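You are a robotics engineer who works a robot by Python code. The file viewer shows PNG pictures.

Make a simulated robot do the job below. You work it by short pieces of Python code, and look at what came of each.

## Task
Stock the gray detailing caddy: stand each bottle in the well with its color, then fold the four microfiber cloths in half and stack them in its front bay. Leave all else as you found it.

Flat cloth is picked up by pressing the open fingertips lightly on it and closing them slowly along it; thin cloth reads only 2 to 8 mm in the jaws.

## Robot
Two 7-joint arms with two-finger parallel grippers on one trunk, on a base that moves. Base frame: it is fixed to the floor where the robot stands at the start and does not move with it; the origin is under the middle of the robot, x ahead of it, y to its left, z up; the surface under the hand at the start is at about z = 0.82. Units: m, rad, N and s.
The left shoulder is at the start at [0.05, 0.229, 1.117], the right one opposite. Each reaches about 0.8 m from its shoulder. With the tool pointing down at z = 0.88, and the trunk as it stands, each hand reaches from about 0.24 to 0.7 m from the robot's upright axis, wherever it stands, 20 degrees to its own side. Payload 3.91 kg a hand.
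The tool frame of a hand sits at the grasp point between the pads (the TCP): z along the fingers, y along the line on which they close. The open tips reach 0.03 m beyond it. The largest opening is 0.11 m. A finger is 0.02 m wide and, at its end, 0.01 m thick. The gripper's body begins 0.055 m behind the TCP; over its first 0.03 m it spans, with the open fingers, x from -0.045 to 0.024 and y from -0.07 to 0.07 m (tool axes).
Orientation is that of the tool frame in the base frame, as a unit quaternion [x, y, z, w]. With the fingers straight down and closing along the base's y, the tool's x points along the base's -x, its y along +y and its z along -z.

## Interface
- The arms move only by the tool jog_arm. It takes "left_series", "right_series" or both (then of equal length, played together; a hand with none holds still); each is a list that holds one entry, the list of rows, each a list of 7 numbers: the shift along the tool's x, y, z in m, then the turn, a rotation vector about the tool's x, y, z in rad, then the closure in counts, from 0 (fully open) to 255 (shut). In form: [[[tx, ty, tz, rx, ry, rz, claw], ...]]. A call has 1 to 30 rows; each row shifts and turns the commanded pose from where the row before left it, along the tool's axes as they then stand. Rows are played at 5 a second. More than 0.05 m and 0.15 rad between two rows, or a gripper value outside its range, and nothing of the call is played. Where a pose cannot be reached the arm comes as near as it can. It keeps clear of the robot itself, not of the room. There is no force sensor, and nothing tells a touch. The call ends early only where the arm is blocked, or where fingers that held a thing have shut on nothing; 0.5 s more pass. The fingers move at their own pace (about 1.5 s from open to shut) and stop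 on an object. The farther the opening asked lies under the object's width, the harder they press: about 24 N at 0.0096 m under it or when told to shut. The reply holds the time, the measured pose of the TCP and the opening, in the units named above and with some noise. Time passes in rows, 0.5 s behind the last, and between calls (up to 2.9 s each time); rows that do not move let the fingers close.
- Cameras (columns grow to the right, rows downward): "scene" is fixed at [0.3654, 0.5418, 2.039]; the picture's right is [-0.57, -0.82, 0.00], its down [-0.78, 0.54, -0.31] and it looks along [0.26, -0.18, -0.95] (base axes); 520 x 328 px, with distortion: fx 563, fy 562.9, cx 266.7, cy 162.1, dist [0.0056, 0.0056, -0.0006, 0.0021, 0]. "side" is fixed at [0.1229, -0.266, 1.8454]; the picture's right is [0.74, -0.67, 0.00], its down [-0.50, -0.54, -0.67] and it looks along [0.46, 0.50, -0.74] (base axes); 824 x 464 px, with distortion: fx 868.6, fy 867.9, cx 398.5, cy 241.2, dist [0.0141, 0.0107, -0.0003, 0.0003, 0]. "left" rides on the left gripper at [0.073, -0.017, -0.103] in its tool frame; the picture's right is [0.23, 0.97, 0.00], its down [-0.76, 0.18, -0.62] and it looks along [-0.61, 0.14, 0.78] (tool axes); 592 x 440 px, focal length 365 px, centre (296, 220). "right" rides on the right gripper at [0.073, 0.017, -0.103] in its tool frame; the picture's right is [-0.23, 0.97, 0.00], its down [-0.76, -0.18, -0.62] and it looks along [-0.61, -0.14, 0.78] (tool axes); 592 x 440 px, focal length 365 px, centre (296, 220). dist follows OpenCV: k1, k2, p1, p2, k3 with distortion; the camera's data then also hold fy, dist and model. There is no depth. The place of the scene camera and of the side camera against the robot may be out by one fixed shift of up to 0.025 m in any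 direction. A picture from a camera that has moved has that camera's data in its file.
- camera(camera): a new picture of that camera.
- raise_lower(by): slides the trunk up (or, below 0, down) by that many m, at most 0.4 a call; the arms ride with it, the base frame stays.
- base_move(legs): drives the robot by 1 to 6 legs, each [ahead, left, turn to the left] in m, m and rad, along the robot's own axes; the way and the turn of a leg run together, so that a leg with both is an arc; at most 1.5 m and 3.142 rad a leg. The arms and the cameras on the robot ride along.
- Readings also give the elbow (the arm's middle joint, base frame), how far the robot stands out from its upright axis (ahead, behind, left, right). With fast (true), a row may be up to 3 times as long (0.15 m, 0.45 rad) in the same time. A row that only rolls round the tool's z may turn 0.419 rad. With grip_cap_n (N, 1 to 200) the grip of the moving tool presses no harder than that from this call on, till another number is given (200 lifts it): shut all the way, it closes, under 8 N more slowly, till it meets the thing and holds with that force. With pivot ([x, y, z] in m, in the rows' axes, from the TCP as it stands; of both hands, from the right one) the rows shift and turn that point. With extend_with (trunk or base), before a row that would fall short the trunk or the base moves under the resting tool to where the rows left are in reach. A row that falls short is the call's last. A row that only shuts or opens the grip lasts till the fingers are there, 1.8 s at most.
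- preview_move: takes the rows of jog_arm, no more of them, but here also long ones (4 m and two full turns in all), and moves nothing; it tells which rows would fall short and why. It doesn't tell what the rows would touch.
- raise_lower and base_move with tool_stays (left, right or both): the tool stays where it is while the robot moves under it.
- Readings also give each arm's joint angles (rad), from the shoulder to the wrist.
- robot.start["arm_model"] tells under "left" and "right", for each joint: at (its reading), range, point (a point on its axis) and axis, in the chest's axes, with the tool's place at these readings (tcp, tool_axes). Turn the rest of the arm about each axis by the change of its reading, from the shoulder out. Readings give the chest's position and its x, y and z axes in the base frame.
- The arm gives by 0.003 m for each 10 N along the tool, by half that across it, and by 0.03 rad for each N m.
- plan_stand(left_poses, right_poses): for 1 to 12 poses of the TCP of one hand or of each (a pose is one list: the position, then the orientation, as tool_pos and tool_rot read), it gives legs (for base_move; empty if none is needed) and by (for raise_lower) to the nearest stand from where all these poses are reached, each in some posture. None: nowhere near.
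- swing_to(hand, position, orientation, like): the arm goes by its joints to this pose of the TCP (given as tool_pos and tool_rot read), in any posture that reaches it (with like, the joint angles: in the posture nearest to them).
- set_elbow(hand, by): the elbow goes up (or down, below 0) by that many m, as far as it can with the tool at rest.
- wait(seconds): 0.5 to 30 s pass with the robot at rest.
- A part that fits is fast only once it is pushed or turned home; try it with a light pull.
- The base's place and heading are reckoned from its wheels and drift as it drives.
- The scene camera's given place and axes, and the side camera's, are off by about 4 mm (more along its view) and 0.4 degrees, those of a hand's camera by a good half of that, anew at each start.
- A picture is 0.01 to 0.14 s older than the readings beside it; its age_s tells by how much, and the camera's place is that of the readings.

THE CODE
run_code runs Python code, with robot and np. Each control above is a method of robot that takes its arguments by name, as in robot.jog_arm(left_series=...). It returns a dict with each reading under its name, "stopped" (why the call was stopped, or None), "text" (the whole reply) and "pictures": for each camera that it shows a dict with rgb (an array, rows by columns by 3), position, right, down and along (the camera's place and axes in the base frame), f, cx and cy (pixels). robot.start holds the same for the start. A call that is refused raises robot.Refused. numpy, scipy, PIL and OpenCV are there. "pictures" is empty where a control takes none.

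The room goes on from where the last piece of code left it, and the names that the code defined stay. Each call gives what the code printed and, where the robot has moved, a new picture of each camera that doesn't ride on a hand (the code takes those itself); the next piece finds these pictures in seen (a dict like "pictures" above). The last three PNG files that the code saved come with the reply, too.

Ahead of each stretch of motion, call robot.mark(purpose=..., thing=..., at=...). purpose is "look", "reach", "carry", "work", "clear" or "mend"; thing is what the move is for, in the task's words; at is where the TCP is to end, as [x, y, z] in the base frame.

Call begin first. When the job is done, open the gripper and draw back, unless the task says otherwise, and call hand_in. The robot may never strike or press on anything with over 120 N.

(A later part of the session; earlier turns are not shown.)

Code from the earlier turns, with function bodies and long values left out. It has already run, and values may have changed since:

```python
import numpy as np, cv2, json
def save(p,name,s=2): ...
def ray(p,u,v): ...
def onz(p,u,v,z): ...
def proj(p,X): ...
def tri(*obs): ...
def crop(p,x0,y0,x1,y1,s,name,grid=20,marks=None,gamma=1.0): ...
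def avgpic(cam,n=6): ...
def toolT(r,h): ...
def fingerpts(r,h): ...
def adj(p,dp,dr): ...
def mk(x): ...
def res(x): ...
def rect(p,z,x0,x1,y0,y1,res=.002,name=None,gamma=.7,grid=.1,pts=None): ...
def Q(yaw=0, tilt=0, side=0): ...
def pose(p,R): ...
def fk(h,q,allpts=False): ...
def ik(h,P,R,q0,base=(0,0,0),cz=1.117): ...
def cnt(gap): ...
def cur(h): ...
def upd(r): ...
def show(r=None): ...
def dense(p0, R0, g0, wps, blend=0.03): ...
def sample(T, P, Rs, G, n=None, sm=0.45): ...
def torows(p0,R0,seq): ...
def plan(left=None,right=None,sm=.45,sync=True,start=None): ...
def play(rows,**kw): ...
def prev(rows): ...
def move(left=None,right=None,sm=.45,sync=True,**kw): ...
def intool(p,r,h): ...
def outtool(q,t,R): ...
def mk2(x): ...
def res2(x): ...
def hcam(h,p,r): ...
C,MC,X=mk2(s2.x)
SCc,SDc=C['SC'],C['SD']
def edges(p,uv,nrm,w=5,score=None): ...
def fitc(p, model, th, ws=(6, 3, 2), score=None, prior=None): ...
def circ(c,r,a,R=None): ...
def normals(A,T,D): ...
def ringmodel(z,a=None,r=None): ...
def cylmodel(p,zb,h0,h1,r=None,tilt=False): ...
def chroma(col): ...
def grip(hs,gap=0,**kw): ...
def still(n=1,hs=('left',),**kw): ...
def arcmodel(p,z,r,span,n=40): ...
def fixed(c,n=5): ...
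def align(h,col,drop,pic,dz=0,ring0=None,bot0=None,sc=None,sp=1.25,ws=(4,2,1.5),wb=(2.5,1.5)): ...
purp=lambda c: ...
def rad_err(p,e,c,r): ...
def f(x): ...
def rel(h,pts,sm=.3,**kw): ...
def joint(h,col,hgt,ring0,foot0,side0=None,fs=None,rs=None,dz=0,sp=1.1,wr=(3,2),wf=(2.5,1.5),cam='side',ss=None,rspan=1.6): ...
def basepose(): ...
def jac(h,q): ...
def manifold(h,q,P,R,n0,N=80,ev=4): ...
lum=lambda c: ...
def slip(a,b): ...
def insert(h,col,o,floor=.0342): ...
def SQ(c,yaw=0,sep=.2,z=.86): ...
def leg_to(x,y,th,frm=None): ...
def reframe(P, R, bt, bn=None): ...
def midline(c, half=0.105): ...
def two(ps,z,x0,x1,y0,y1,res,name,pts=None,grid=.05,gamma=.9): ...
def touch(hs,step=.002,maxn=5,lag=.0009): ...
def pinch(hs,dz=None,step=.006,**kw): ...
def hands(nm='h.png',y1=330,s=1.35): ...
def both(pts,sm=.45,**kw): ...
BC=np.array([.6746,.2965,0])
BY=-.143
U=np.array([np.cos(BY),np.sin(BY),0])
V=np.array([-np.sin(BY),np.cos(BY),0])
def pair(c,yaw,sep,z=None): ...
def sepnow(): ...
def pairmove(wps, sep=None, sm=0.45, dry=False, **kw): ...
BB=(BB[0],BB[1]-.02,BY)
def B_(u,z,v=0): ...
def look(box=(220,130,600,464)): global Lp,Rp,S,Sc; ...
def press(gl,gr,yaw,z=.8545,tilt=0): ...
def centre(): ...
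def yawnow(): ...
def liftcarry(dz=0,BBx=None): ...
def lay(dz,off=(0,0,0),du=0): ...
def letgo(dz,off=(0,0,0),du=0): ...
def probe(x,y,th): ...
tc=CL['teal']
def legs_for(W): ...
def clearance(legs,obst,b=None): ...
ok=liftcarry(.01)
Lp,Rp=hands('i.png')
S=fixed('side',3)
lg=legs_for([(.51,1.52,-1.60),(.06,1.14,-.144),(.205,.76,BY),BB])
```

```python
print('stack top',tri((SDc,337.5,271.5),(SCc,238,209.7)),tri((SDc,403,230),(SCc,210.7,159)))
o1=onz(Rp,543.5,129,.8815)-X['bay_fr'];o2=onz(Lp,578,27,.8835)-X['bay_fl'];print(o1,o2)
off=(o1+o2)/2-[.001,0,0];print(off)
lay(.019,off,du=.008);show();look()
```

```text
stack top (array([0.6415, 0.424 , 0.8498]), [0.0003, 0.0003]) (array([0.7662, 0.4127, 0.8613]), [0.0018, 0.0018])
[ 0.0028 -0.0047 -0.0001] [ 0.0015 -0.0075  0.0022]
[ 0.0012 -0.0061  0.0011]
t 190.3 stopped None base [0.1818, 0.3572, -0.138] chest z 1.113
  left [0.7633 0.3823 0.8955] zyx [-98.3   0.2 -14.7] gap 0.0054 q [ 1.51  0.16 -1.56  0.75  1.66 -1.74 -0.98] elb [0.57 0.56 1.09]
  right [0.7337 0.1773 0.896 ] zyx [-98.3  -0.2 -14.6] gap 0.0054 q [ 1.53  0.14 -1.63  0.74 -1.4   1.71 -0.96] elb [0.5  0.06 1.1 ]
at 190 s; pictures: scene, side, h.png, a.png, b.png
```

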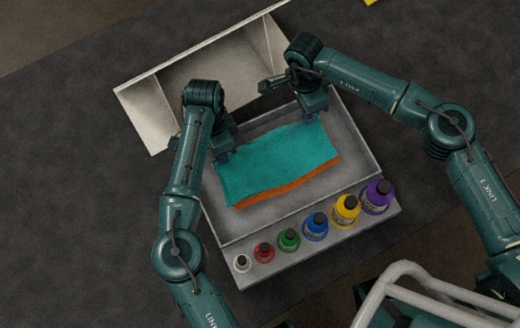

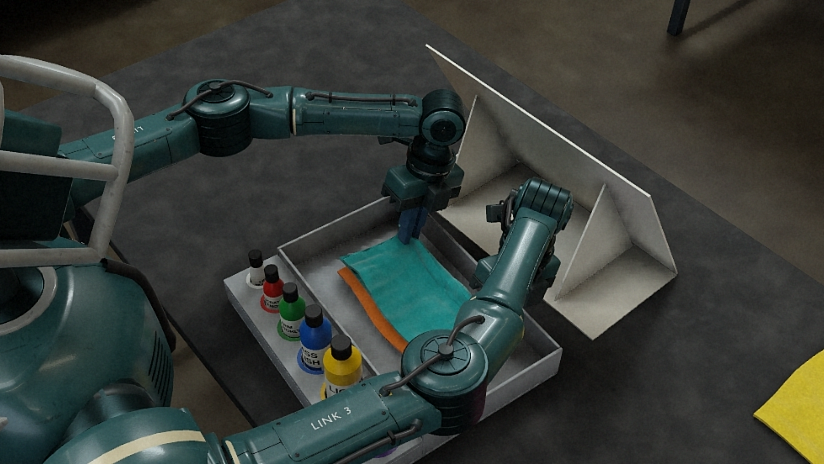

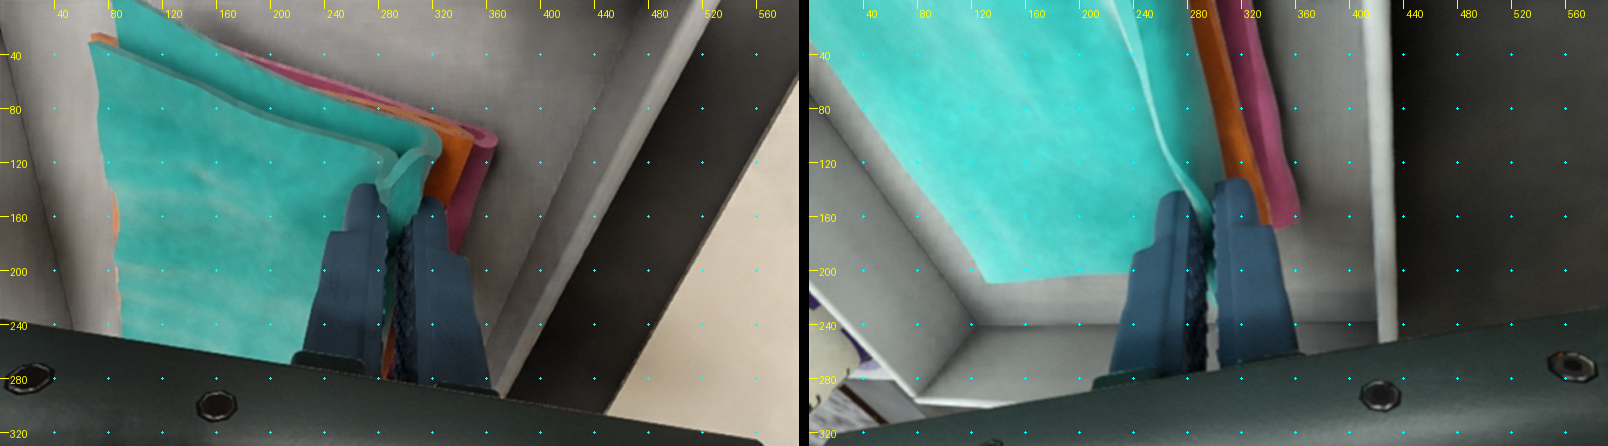

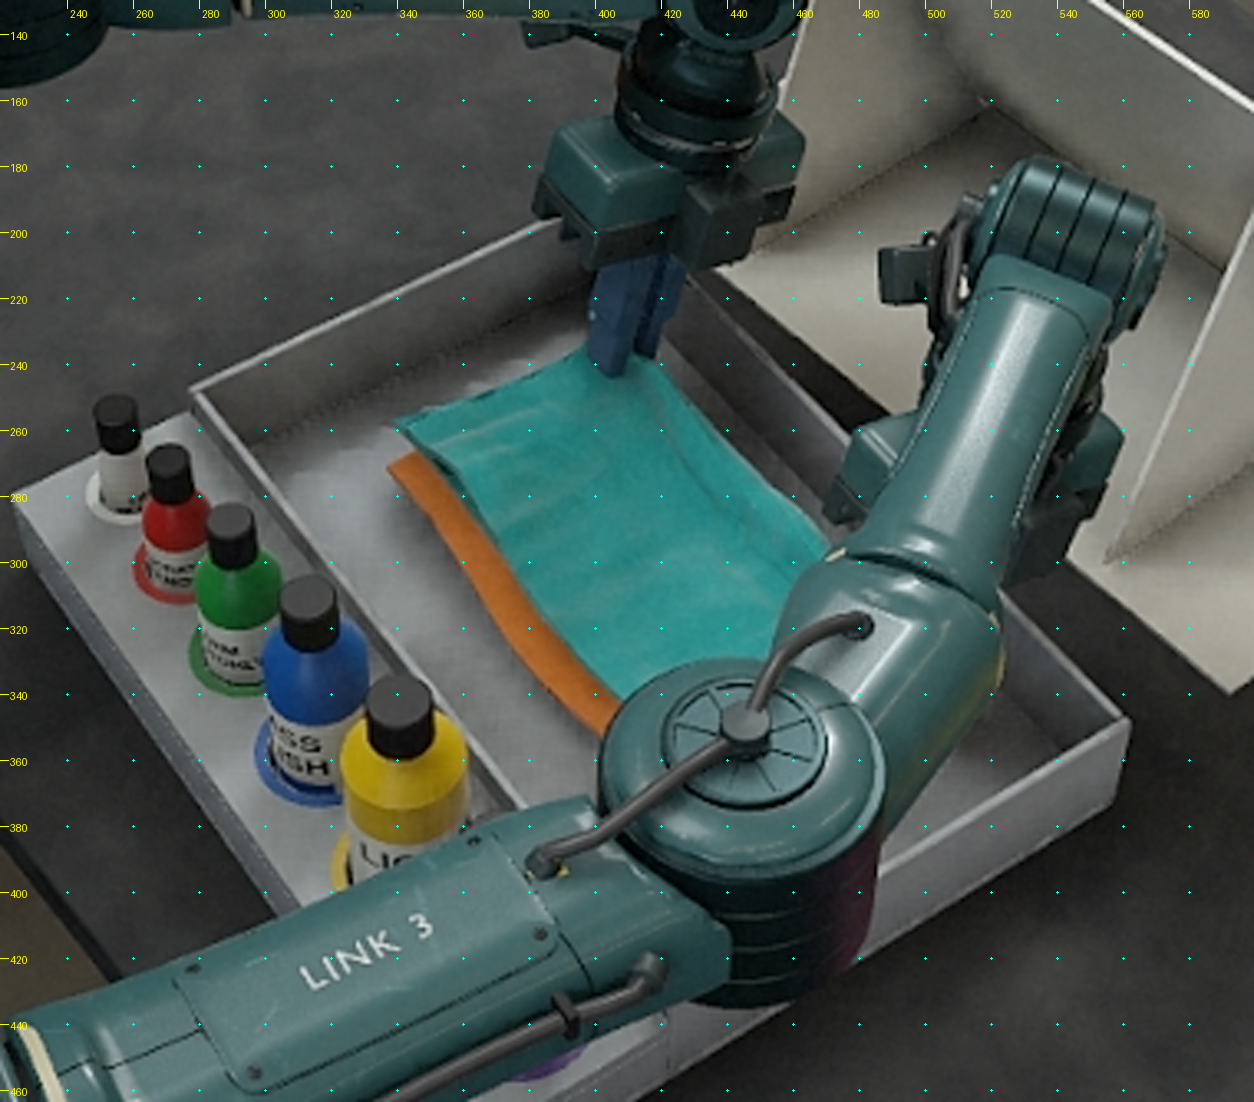

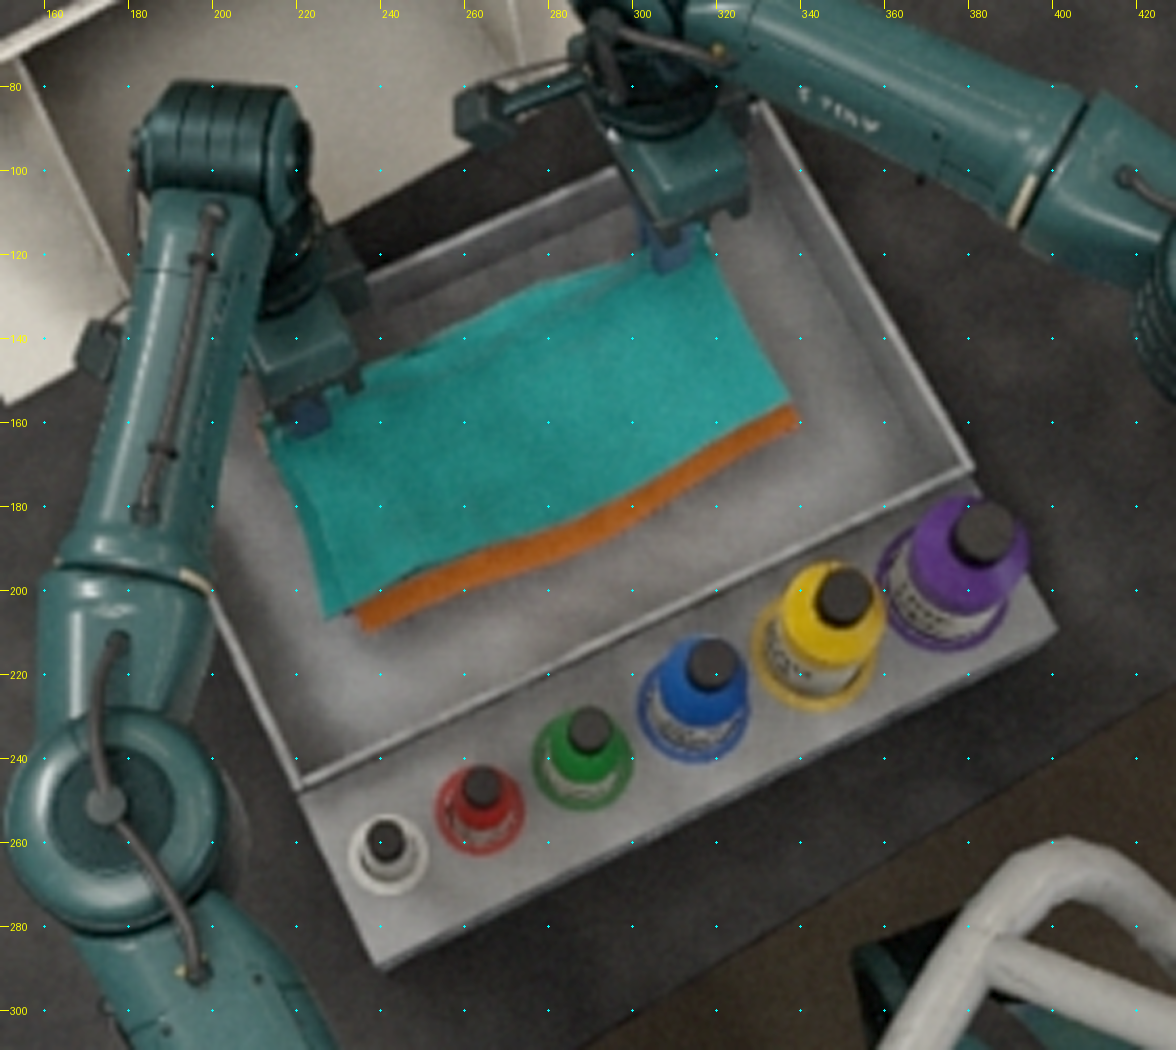

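```python
robot.mark(purpose='clear',thing='teal cloth',at=[.765,.382,.975])
letgo(.019,off,du=.008);show();look()
```

```text
t 193.2 stopped None base [0.1818, 0.3572, -0.138] chest z 1.1129
  left [0.7731 0.3814 0.9751] zyx [-98.4  -0.4  -0.4] gap 0.0504 q [ 1.65  0.3  -1.53  1.06  1.62 -1.66 -0.82] elb [0.57 0.6  1.14]
  right [0.7422 0.1761 0.9751] zyx [-98.2   0.    0.3] gap 0.0504 q [ 1.69  0.28 -1.6   1.07 -1.48  1.62 -0.78] elb [0.49 0.01 1.15]
at 193 s; pictures: scene, side, h.png, a.png, b.png
```

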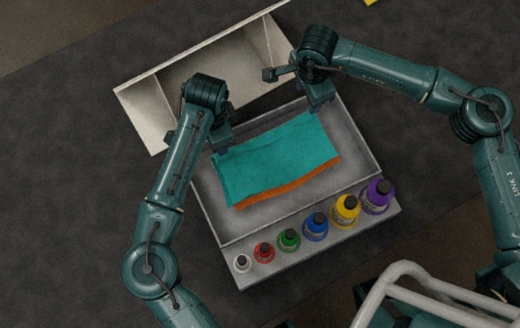

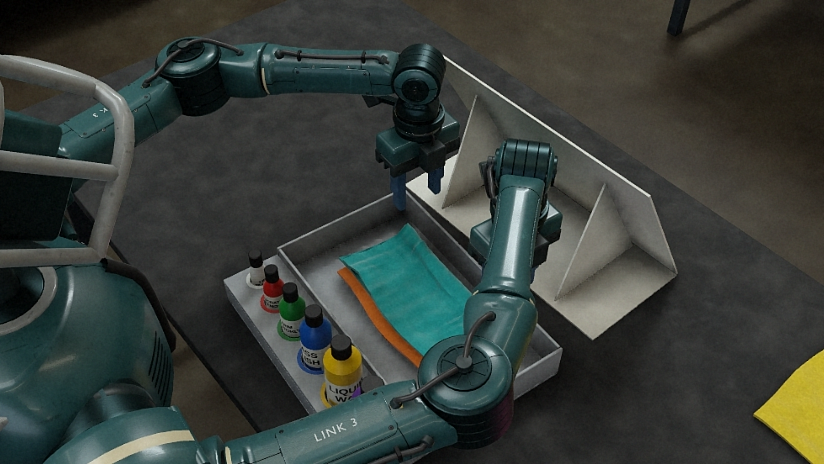

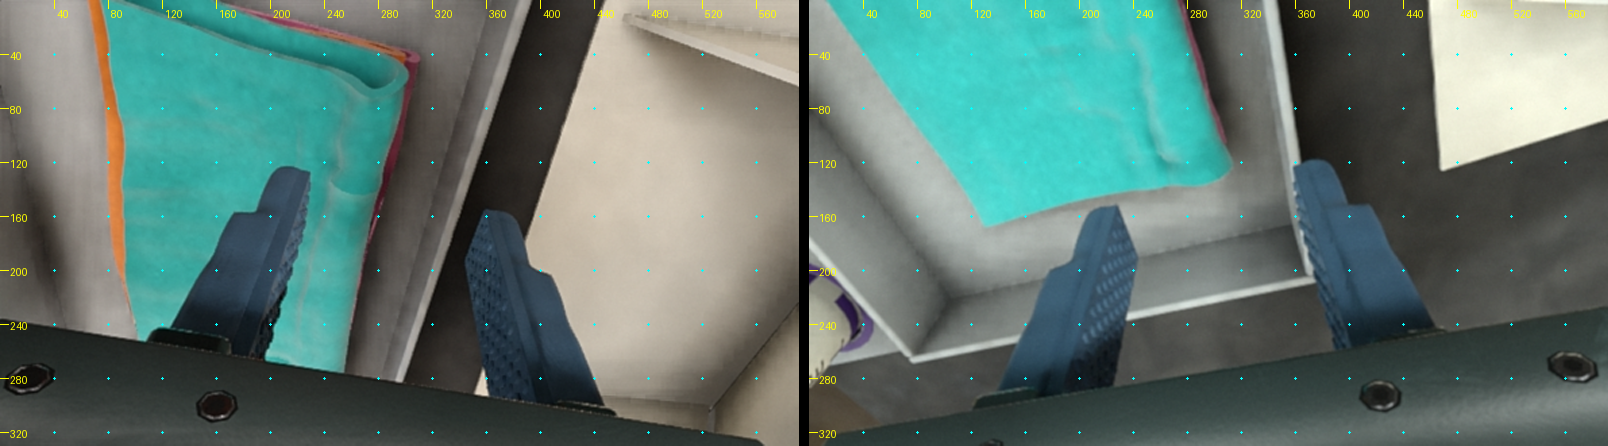

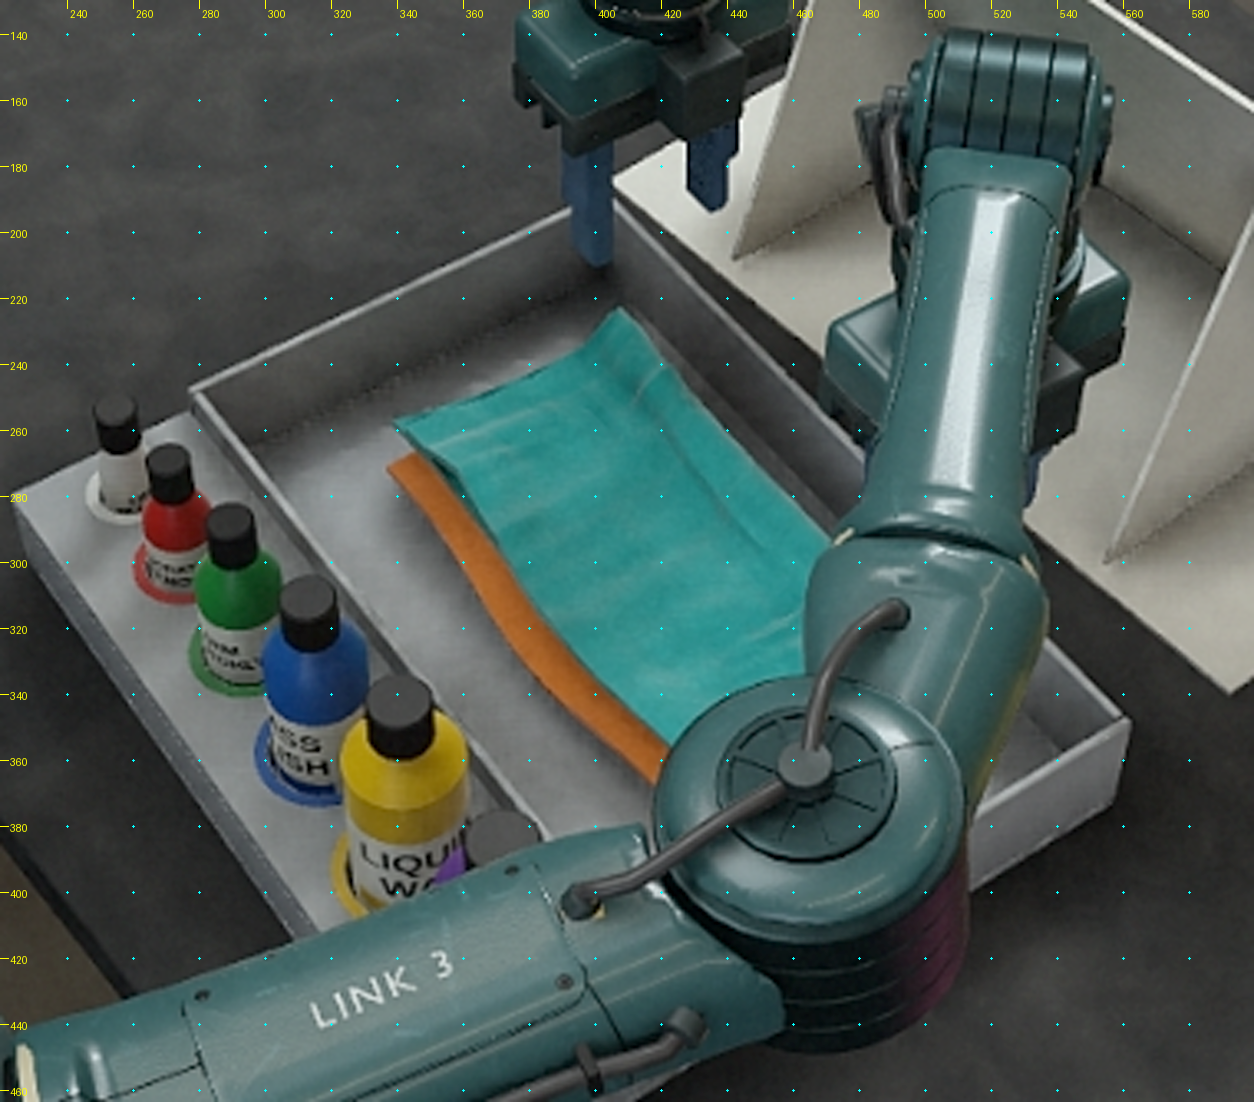

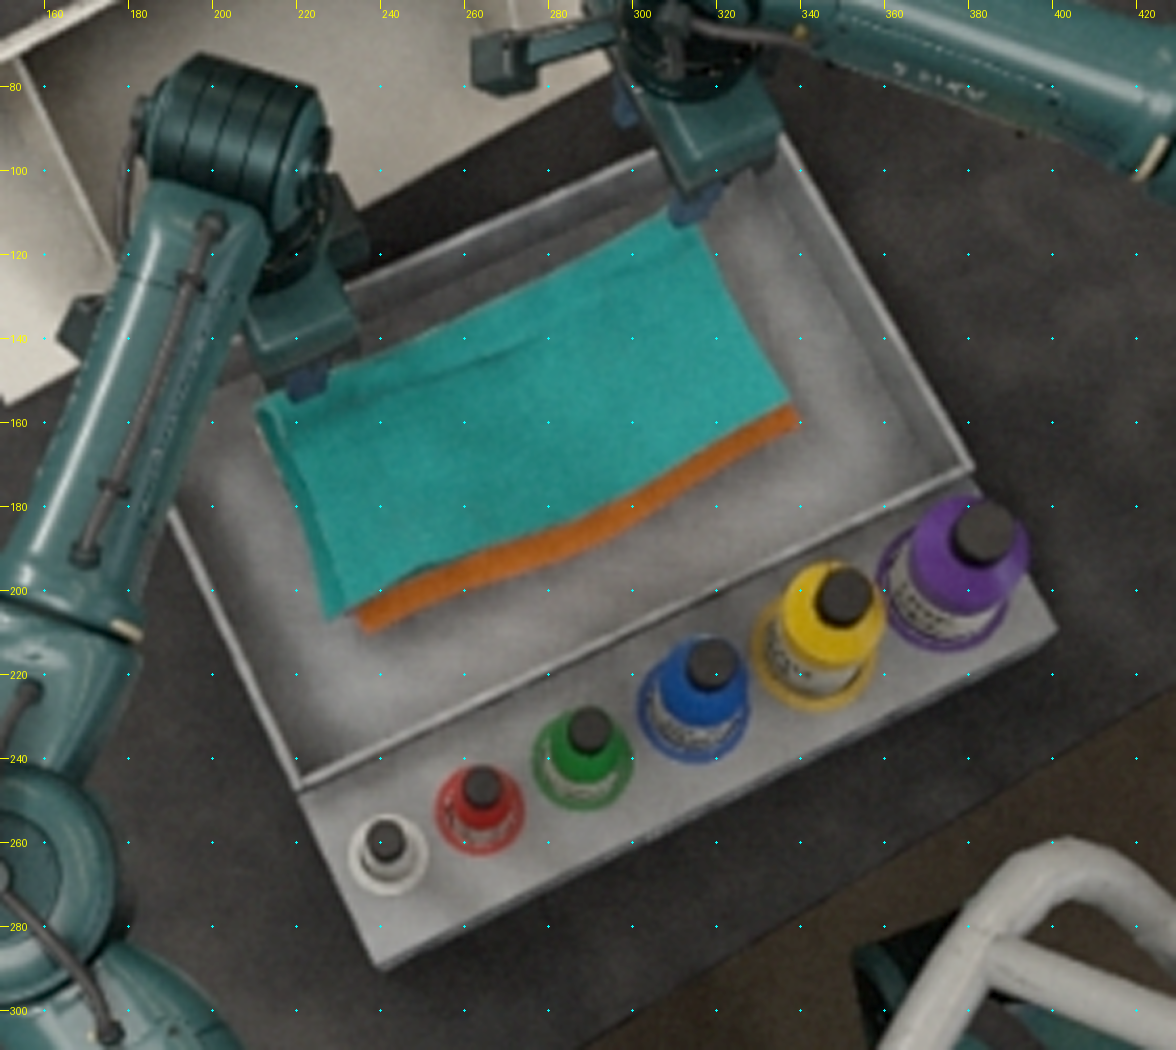

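```python
print('teal loop top',tri((SDc,407,223.5),(SCc,210.5,157)),'free corner',tri((SDc,339,257),(SCc,227,207)))
yc=[np.array(v) for v in([1.143,-.395,.829],[.886,-.379,.829],[.8994,-.1267,.829],[1.157,-.143,.829])]
yc=[q+[off[0],off[1],0] for q in yc]
gl,gr,yaw=midline(yc,.103);yaw%=2*np.pi;print(gl,gr,yaw)
W=[(-.05,-.40,0),(.376,-.865,1.51),(.99,-.83,1.51)]
lg=legs_for(W);cl_=clearance(lg,[(.404,-.412),(1.13,-.455)]);print(cl_)
if cl_[0].min()>.08:
    robot.mark(purpose='reach',thing='yellow cloth',at=[float(gl[0]),float(gl[1]),.856])
    r=upd(robot.base_move(legs=lg));show()
    if not r['stopped']:
        c=(gl+gr)/2;c[2]=.965
        pairmove([(c,yaw,.15,.05)],sep=.206);show()
        Lp,Rp=hands()
        two([Lp,Rp],.830,.83,1.22,-.46,-.08,.00055,'a.png',pts=[cur('left')[0],cur('right')[0]])
```

```text
teal loop top (array([0.7692, 0.4108, 0.8732]), [0.0012, 0.0012]) free corner (array([0.6586, 0.4407, 0.8556]), [0.0001, 0.0001])
[ 0.9197 -0.2606  0.829 ] [ 1.1253 -0.2735  0.829 ] 1.508111363089355
(array([0.124, 0.099]), array([ 0.99, -0.83,  1.51]), array([[ 0.75,  0.69,  0.63,  0.58,  0.53,  0.53,  0.52,  0.5 ,  0.46,  0.42,  0.42,  0.57,  0.72,  0.87,  1.01],
       [ 0.26,  0.1 , -0.06, -0.22, -0.39, -0.41, -0.36, -0.33, -0.3 , -0.29, -0.29, -0.28, -0.27, -0.26, -0.25]]))
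t 211.8 stopped None base [0.9909, -0.8285, 1.513] chest z 1.1126
  left [ 0.9132 -0.2435  0.9748] zyx [-3.6 -0.2 -0.5] gap 0.0504 q [ 1.65  0.3  -1.53  1.05  1.62 -1.66 -0.82] elb [ 0.71 -0.46  1.14]
  right [ 1.1205 -0.2572  0.9747] zyx [-3.4  0.   0.2] gap 0.0504 q [ 1.69  0.28 -1.6   1.07 -1.48  1.62 -0.78] elb [ 1.3  -0.5   1.15]
t 212.7 stopped None base [0.9906, -0.8286, 1.513] chest z 1.1129
  left [ 0.919  -0.2609  0.9651] zyx [-3.6  0.1 -0.1] gap 0.0504 q [ 1.63  0.33 -1.54  1.17  1.6  -1.65 -0.74] elb [ 0.7  -0.46  1.13]
  right [ 1.1244 -0.2739  0.9654] zyx [-3.4  0.   0.2] gap 0.0504 q [ 1.68  0.35 -1.61  1.19 -1.48  1.6  -0.72] elb [ 1.32 -0.5   1.14]
at 213 s; pictures: scene, side, h.png, a.png
```

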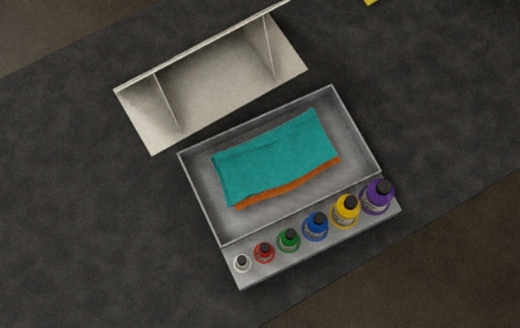

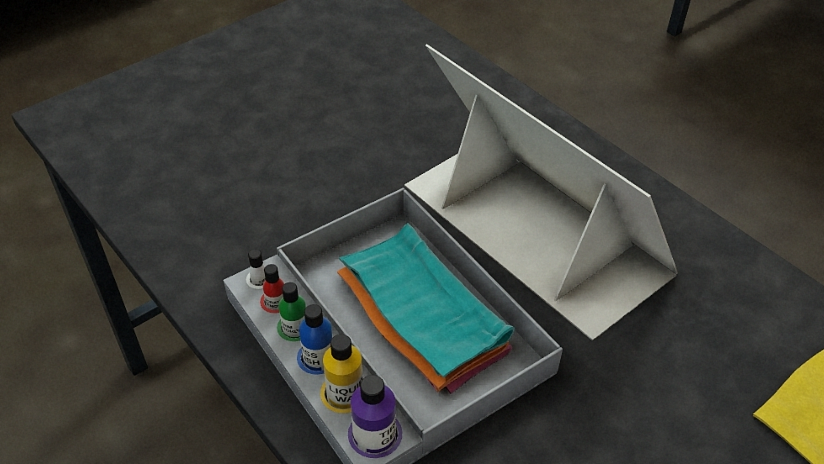

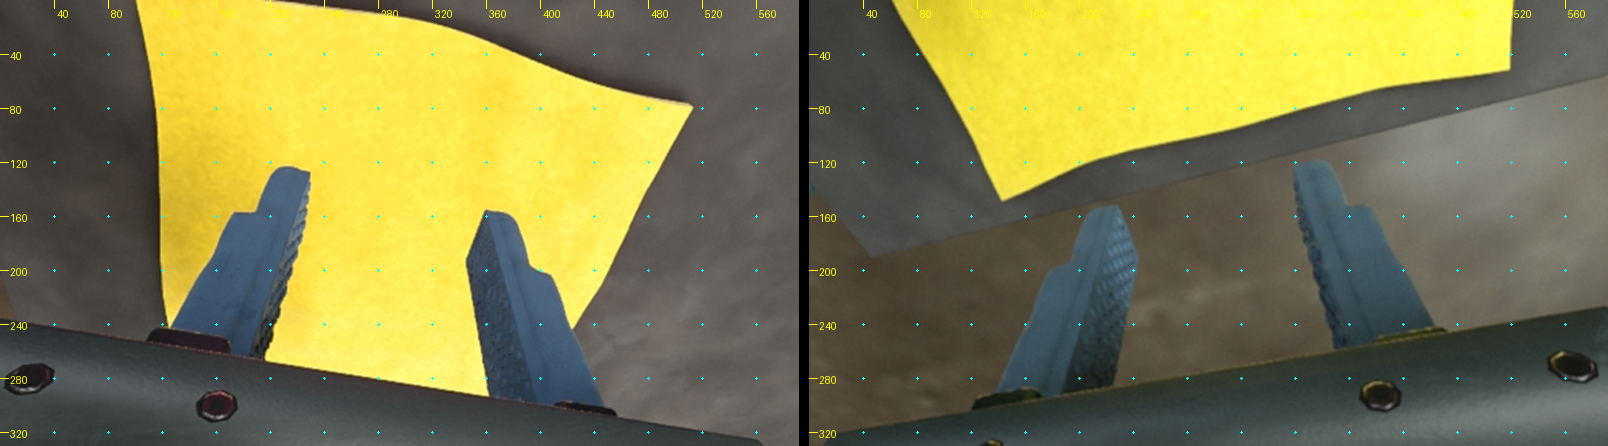

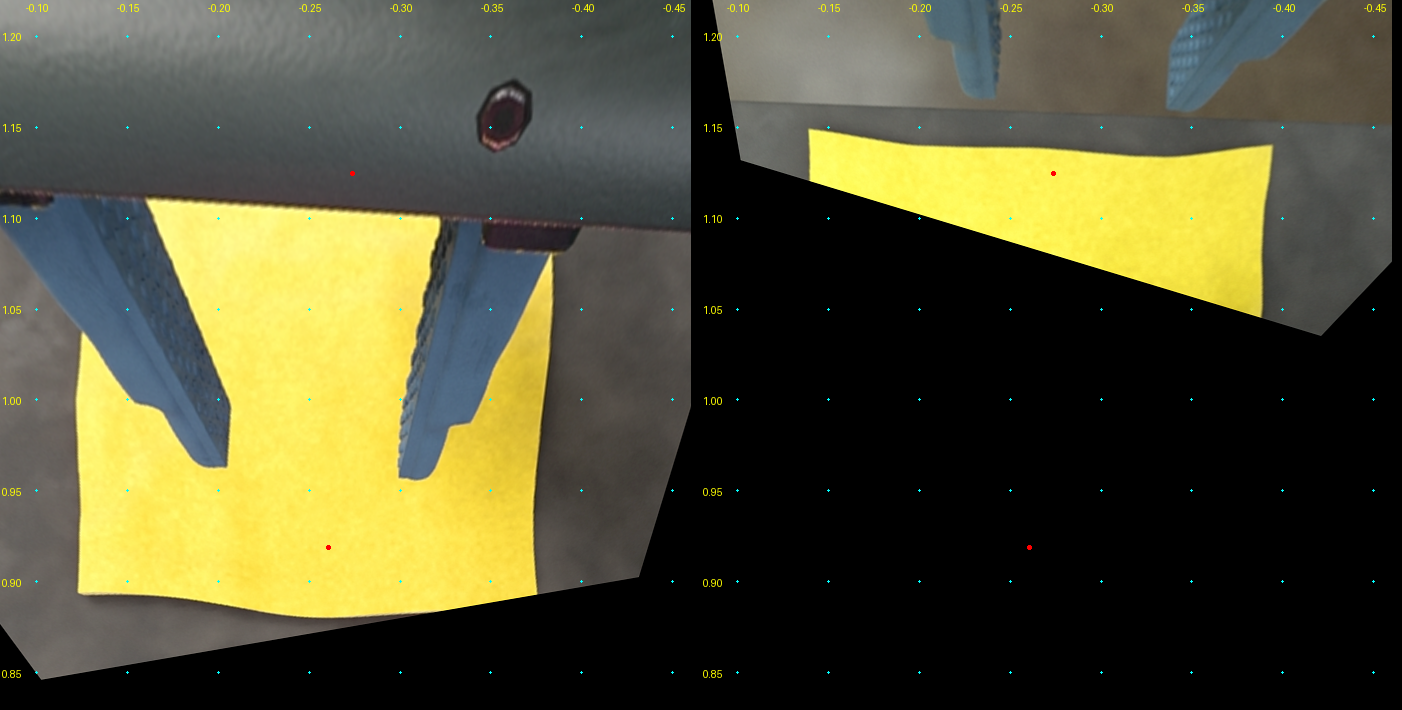

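```python
if press((.906,-.2555),(1.111,-.267),np.pi/2-.056,z=.8535):
    robot.mark(purpose='work',thing='yellow cloth',at=[.906,-.2555,.855])
    pinch(['left','right'],step=.006);show();Lp,Rp=hands()
```

```text
{'left': (array([ 0.9068, -0.2554,  0.8549]), np.float64(0.0014)), 'right': (array([ 1.111 , -0.2668,  0.856 ]), np.float64(0.0025))}
t 218.5 stopped None base [0.9906, -0.8286, 1.513] chest z 1.1134
  left [ 0.9068 -0.2561  0.855 ] zyx [-3.7 -0.3  0.2] gap 0.0087 q [ 1.46  0.35 -1.6   1.15  1.5  -1.46 -0.77] elb [ 0.69 -0.47  1.08]
  right [ 1.1104 -0.2672  0.8556] zyx [-3.6  0.   0.1] gap 0.0111 q [ 1.5   0.28 -1.68  1.1  -1.58  1.43 -0.74] elb [ 1.3  -0.49  1.09]
at 219 s; pictures: scene, side, h.png
```

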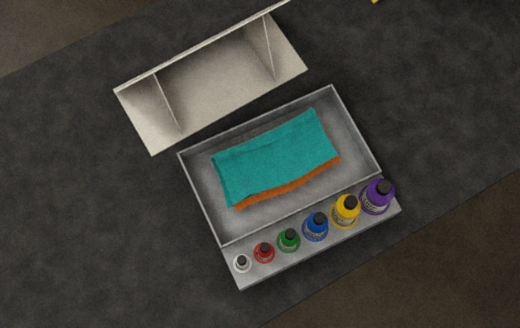

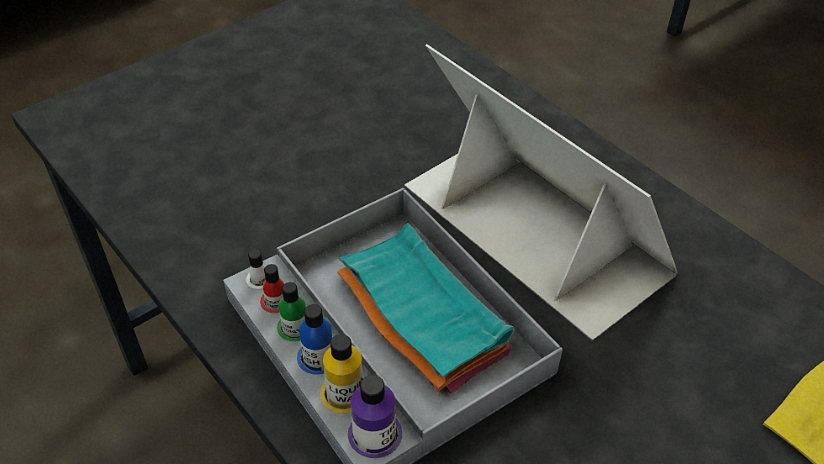

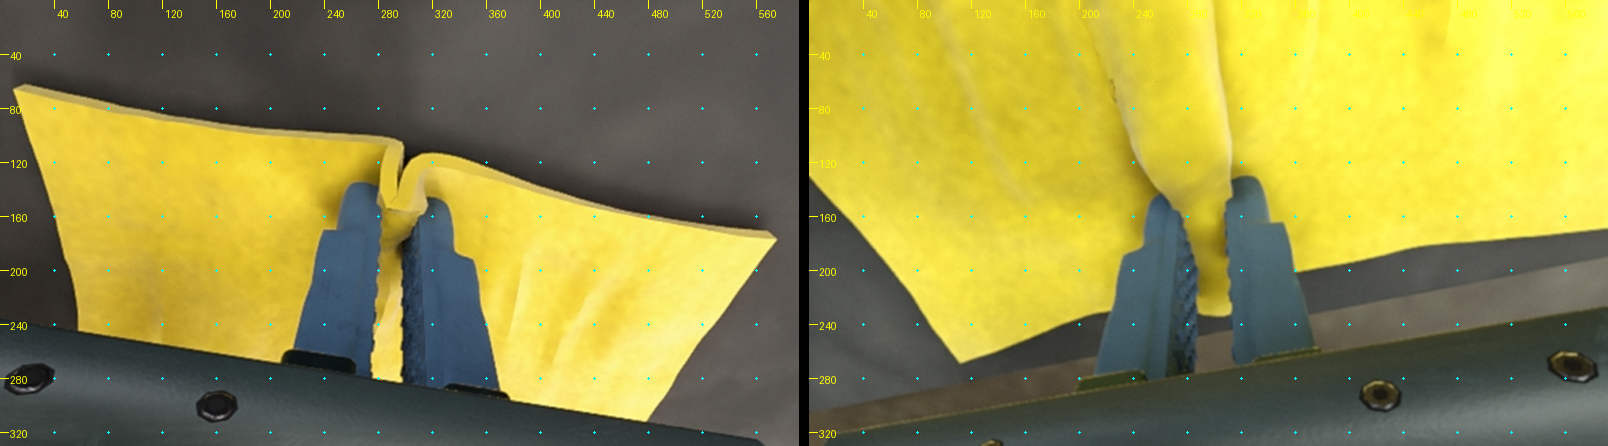

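```python
robot.mark(purpose='carry',thing='yellow cloth',at=[*map(float,(BC+.066*U+.103*V)[:2]),.91])
ok=liftcarry(.02);Lp,Rp=hands('i.png');print(ok)
lg=legs_for([(.376,-.865,1.51),(-.05,-.40,0),(.195,.03,BY),BB]);print(clearance(lg,[(.404,-.412)]))
```

```text
t 222.0 stopped None base [0.9906, -0.8286, 1.513] chest z 1.1126
  left [ 0.8948 -0.394   1.069 ] zyx [-2.9  0.2 -0. ] gap 0.0051 q [ 1.86  0.59 -1.48  1.75  1.86 -1.78 -0.36] elb [ 0.62 -0.5   1.19]
  right [ 1.0986 -0.4056  1.0689] zyx [-3.  -0.  -0.3] gap 0.0108 q [ 1.86  0.49 -1.47  1.7  -1.28  1.77 -0.32] elb [ 1.36 -0.53  1.19]
True
(array([0.074]), array([ 0.1797,  0.3478, -0.143 ]), array([[ 1.01,  0.86,  0.72,  0.57,  0.42,  0.41,  0.45,  0.49,  0.52,  0.53,  0.53,  0.59,  0.64,  0.7 ,  0.76,  0.77,  0.77,  0.76,  0.76,  0.75],
       [-0.25, -0.26, -0.27, -0.28, -0.29, -0.29, -0.29, -0.31, -0.35, -0.39, -0.39, -0.31, -0.22, -0.14, -0.06, -0.05,  0.03,  0.11,  0.18,  0.26]]))
at 223 s; pictures: scene, side, i.png
```

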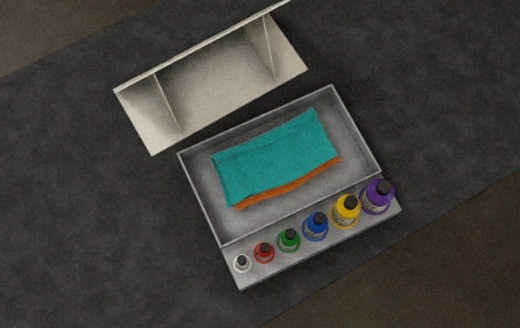

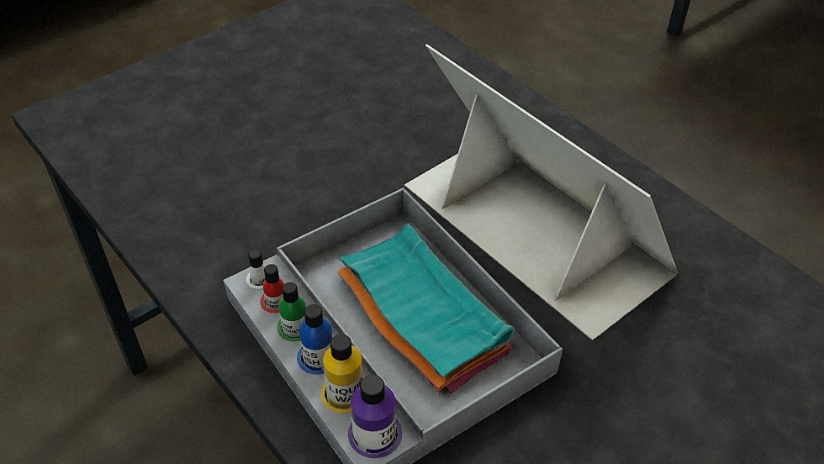

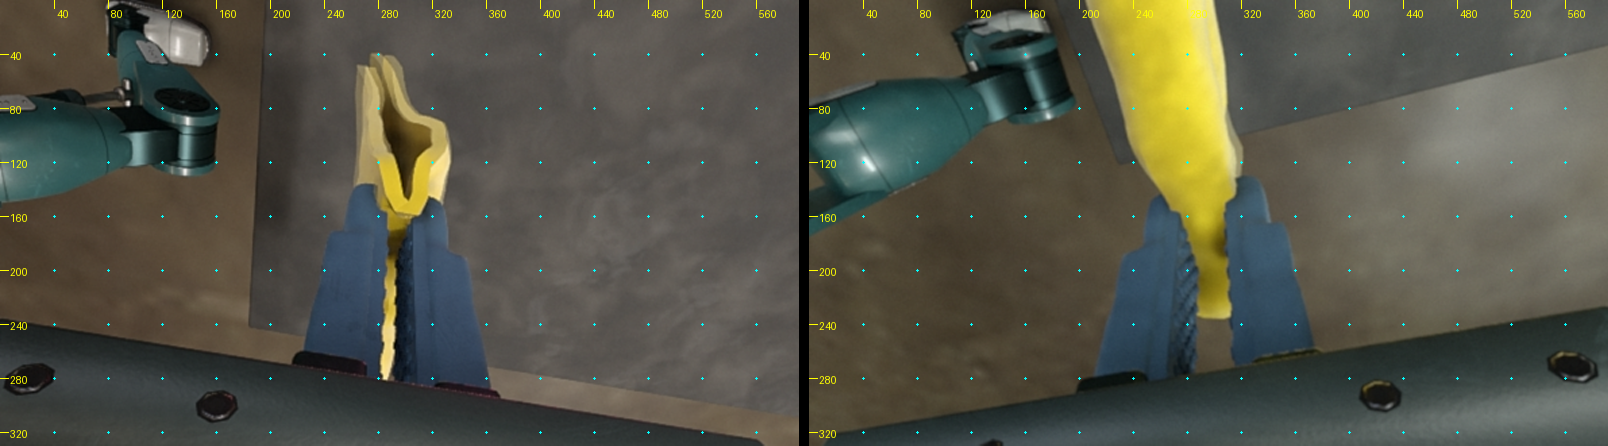

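```python
r=upd(robot.base_move(legs=lg));show();look()
```

```text
t 242.1 stopped None base [0.1785, 0.3424, -0.135] chest z 1.1125
  left [0.6183 0.4007 1.0689] zyx [-97.4   0.2  -0. ] gap 0.0048 q [ 1.86  0.59 -1.48  1.75  1.86 -1.78 -0.36] elb [0.53 0.68 1.19]
  right [0.5901 0.199  1.0683] zyx [-97.5  -0.1  -0.6] gap 0.0051 q [ 1.86  0.49 -1.47  1.7  -1.28  1.77 -0.32] elb [ 0.45 -0.06  1.19]
at 243 s; pictures: scene, side, h.png, a.png, b.png
```

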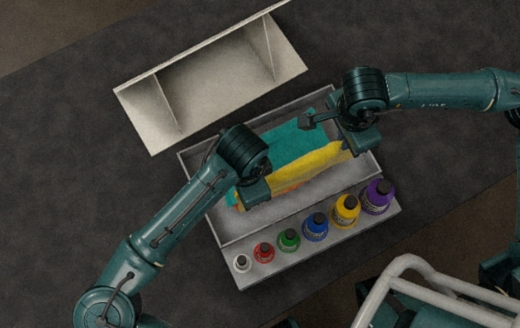

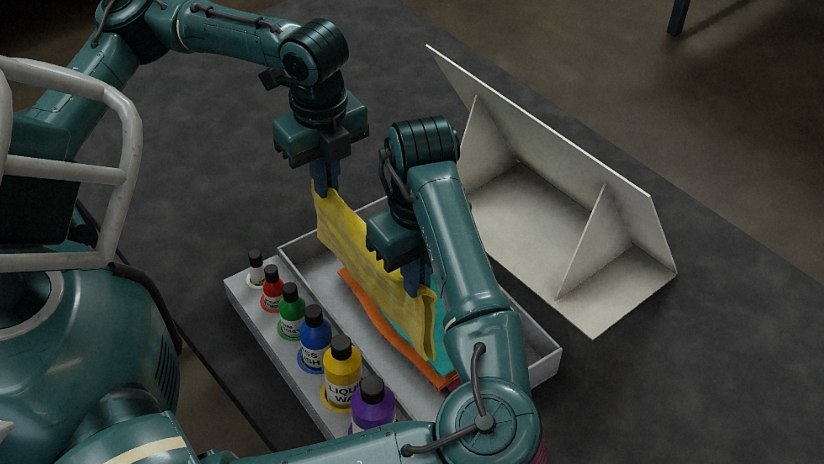

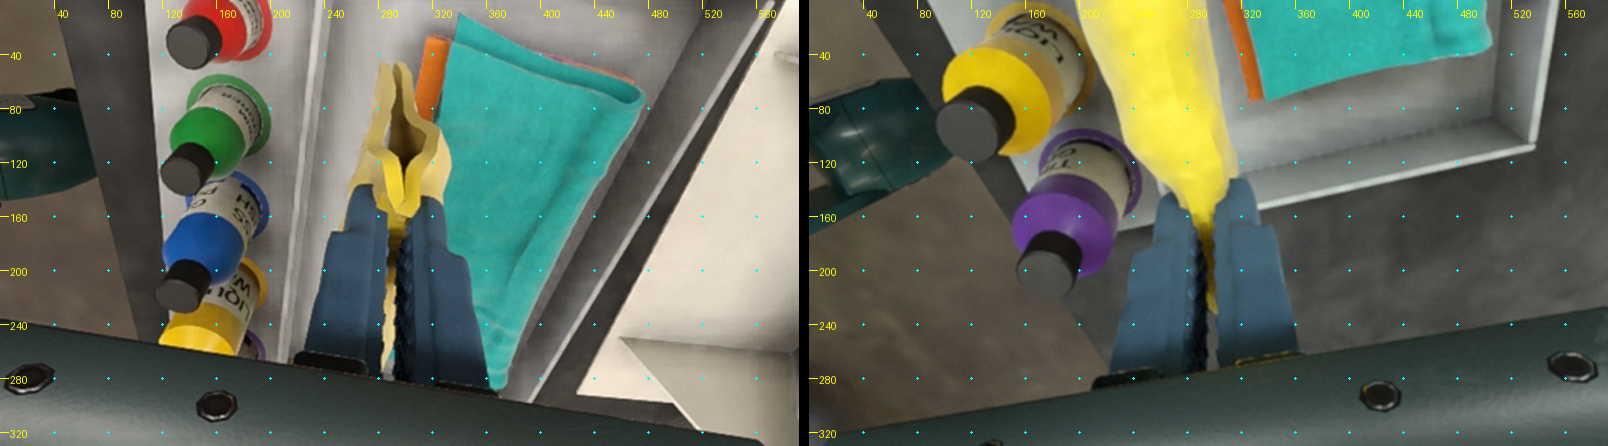

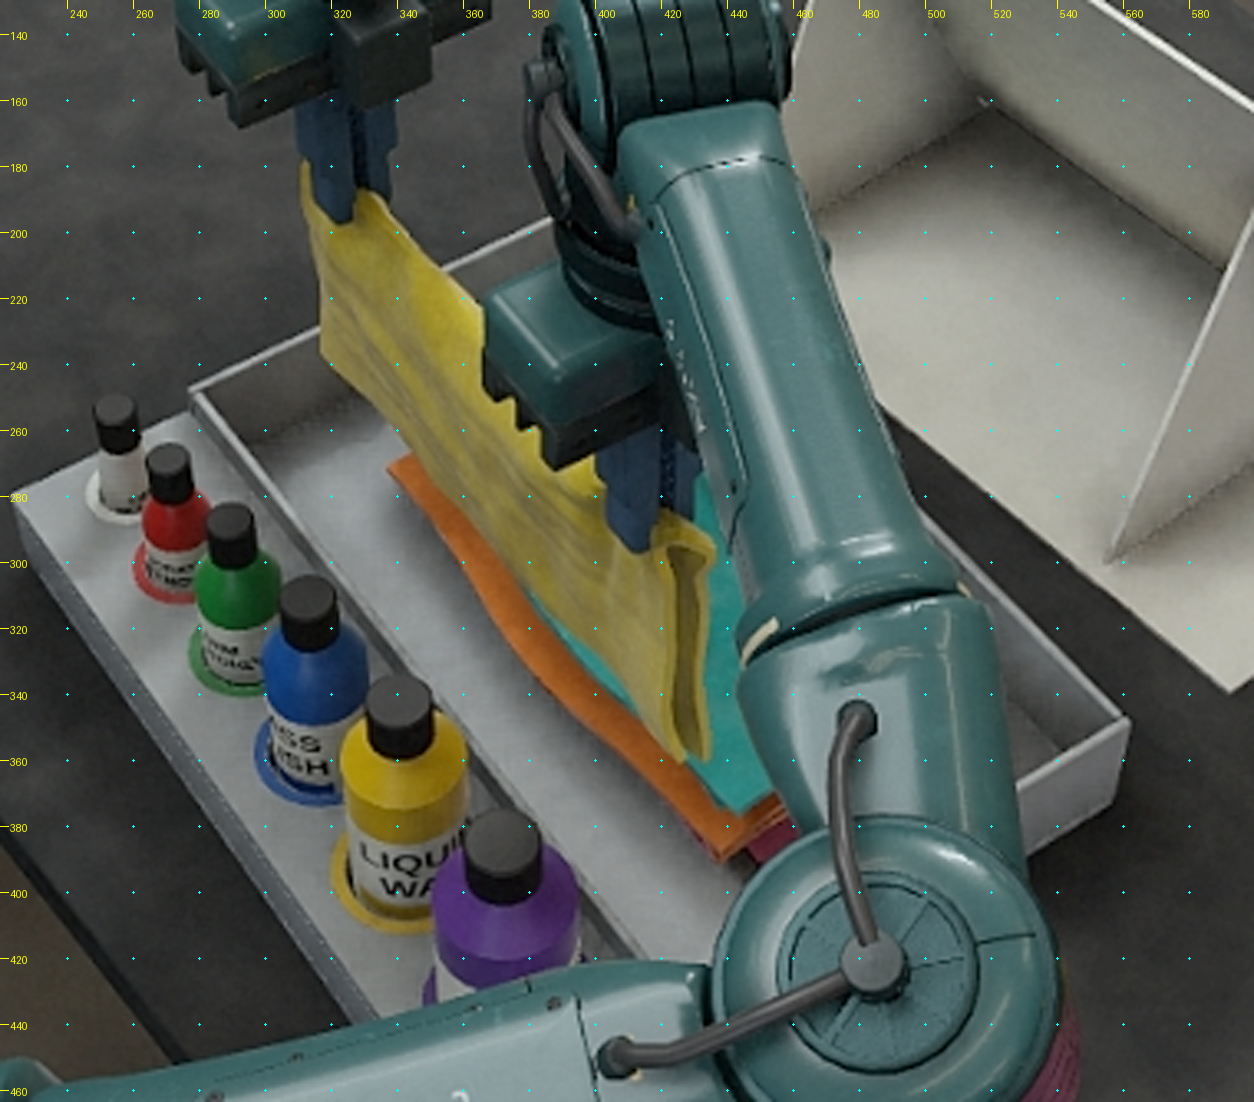

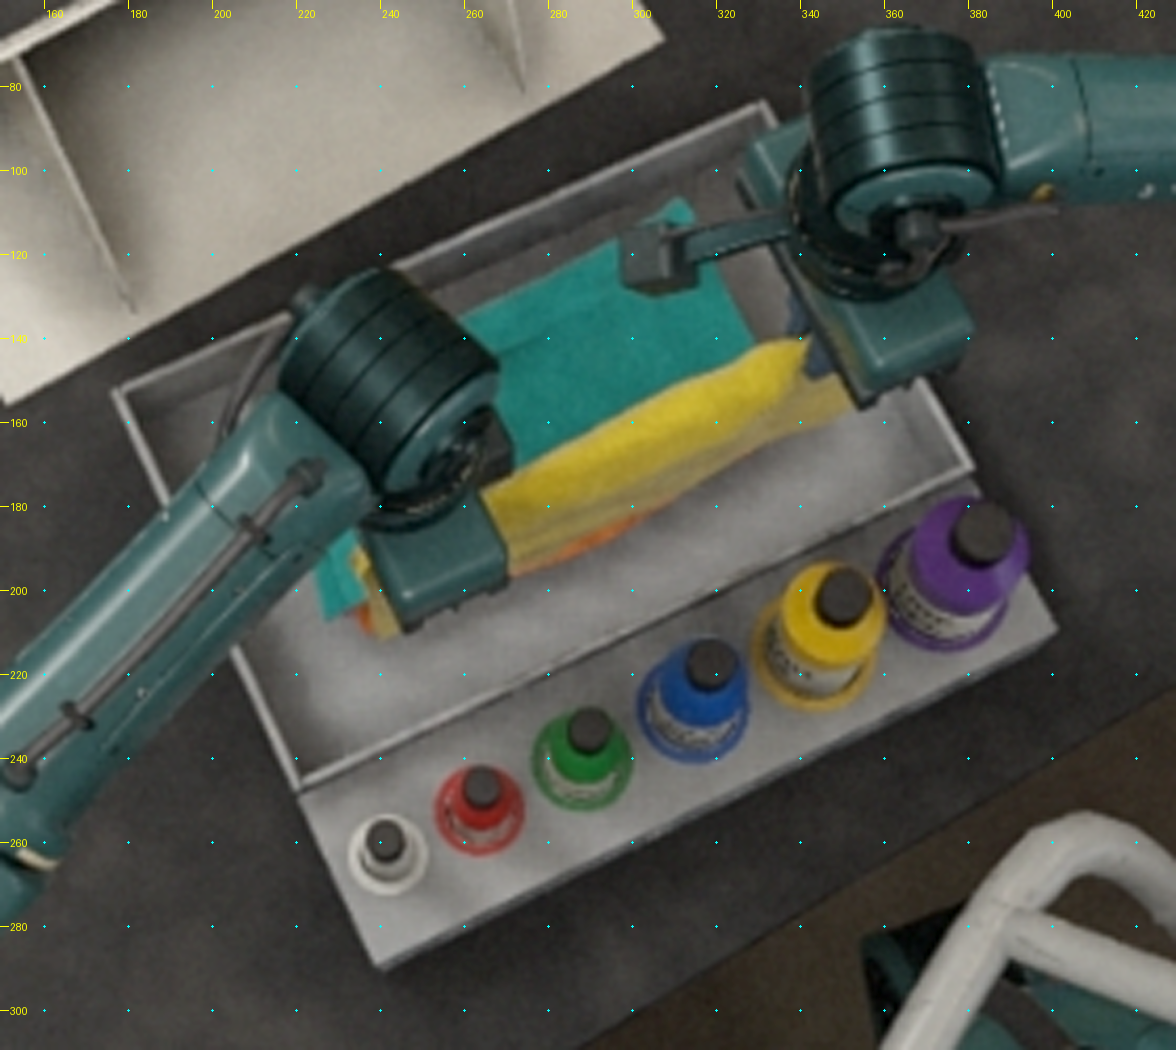

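```python
o1=onz(Rp,537,109,.8815)-X['bay_fr'];print(o1)
off=o1-[.001,0,0]+.002*V
lay(.03,off,du=.003);show();look()
```

```text
[-0.0049 -0.0026 -0.0001]
t 246.7 stopped None base [0.1785, 0.3427, -0.135] chest z 1.1127
  left [0.7519 0.3871 0.9066] zyx [-98.3   0.  -14.6] gap 0.0048 q [ 1.55  0.23 -1.61  0.85  1.73 -1.73 -0.95] elb [0.57 0.57 1.1 ]
  right [0.723  0.186  0.9076] zyx [-98.3  -0.  -14.7] gap 0.0051 q [ 1.55  0.13 -1.61  0.78 -1.4   1.73 -0.9 ] elb [0.5  0.05 1.1 ]
at 247 s; pictures: scene, side, h.png, a.png, b.png
```

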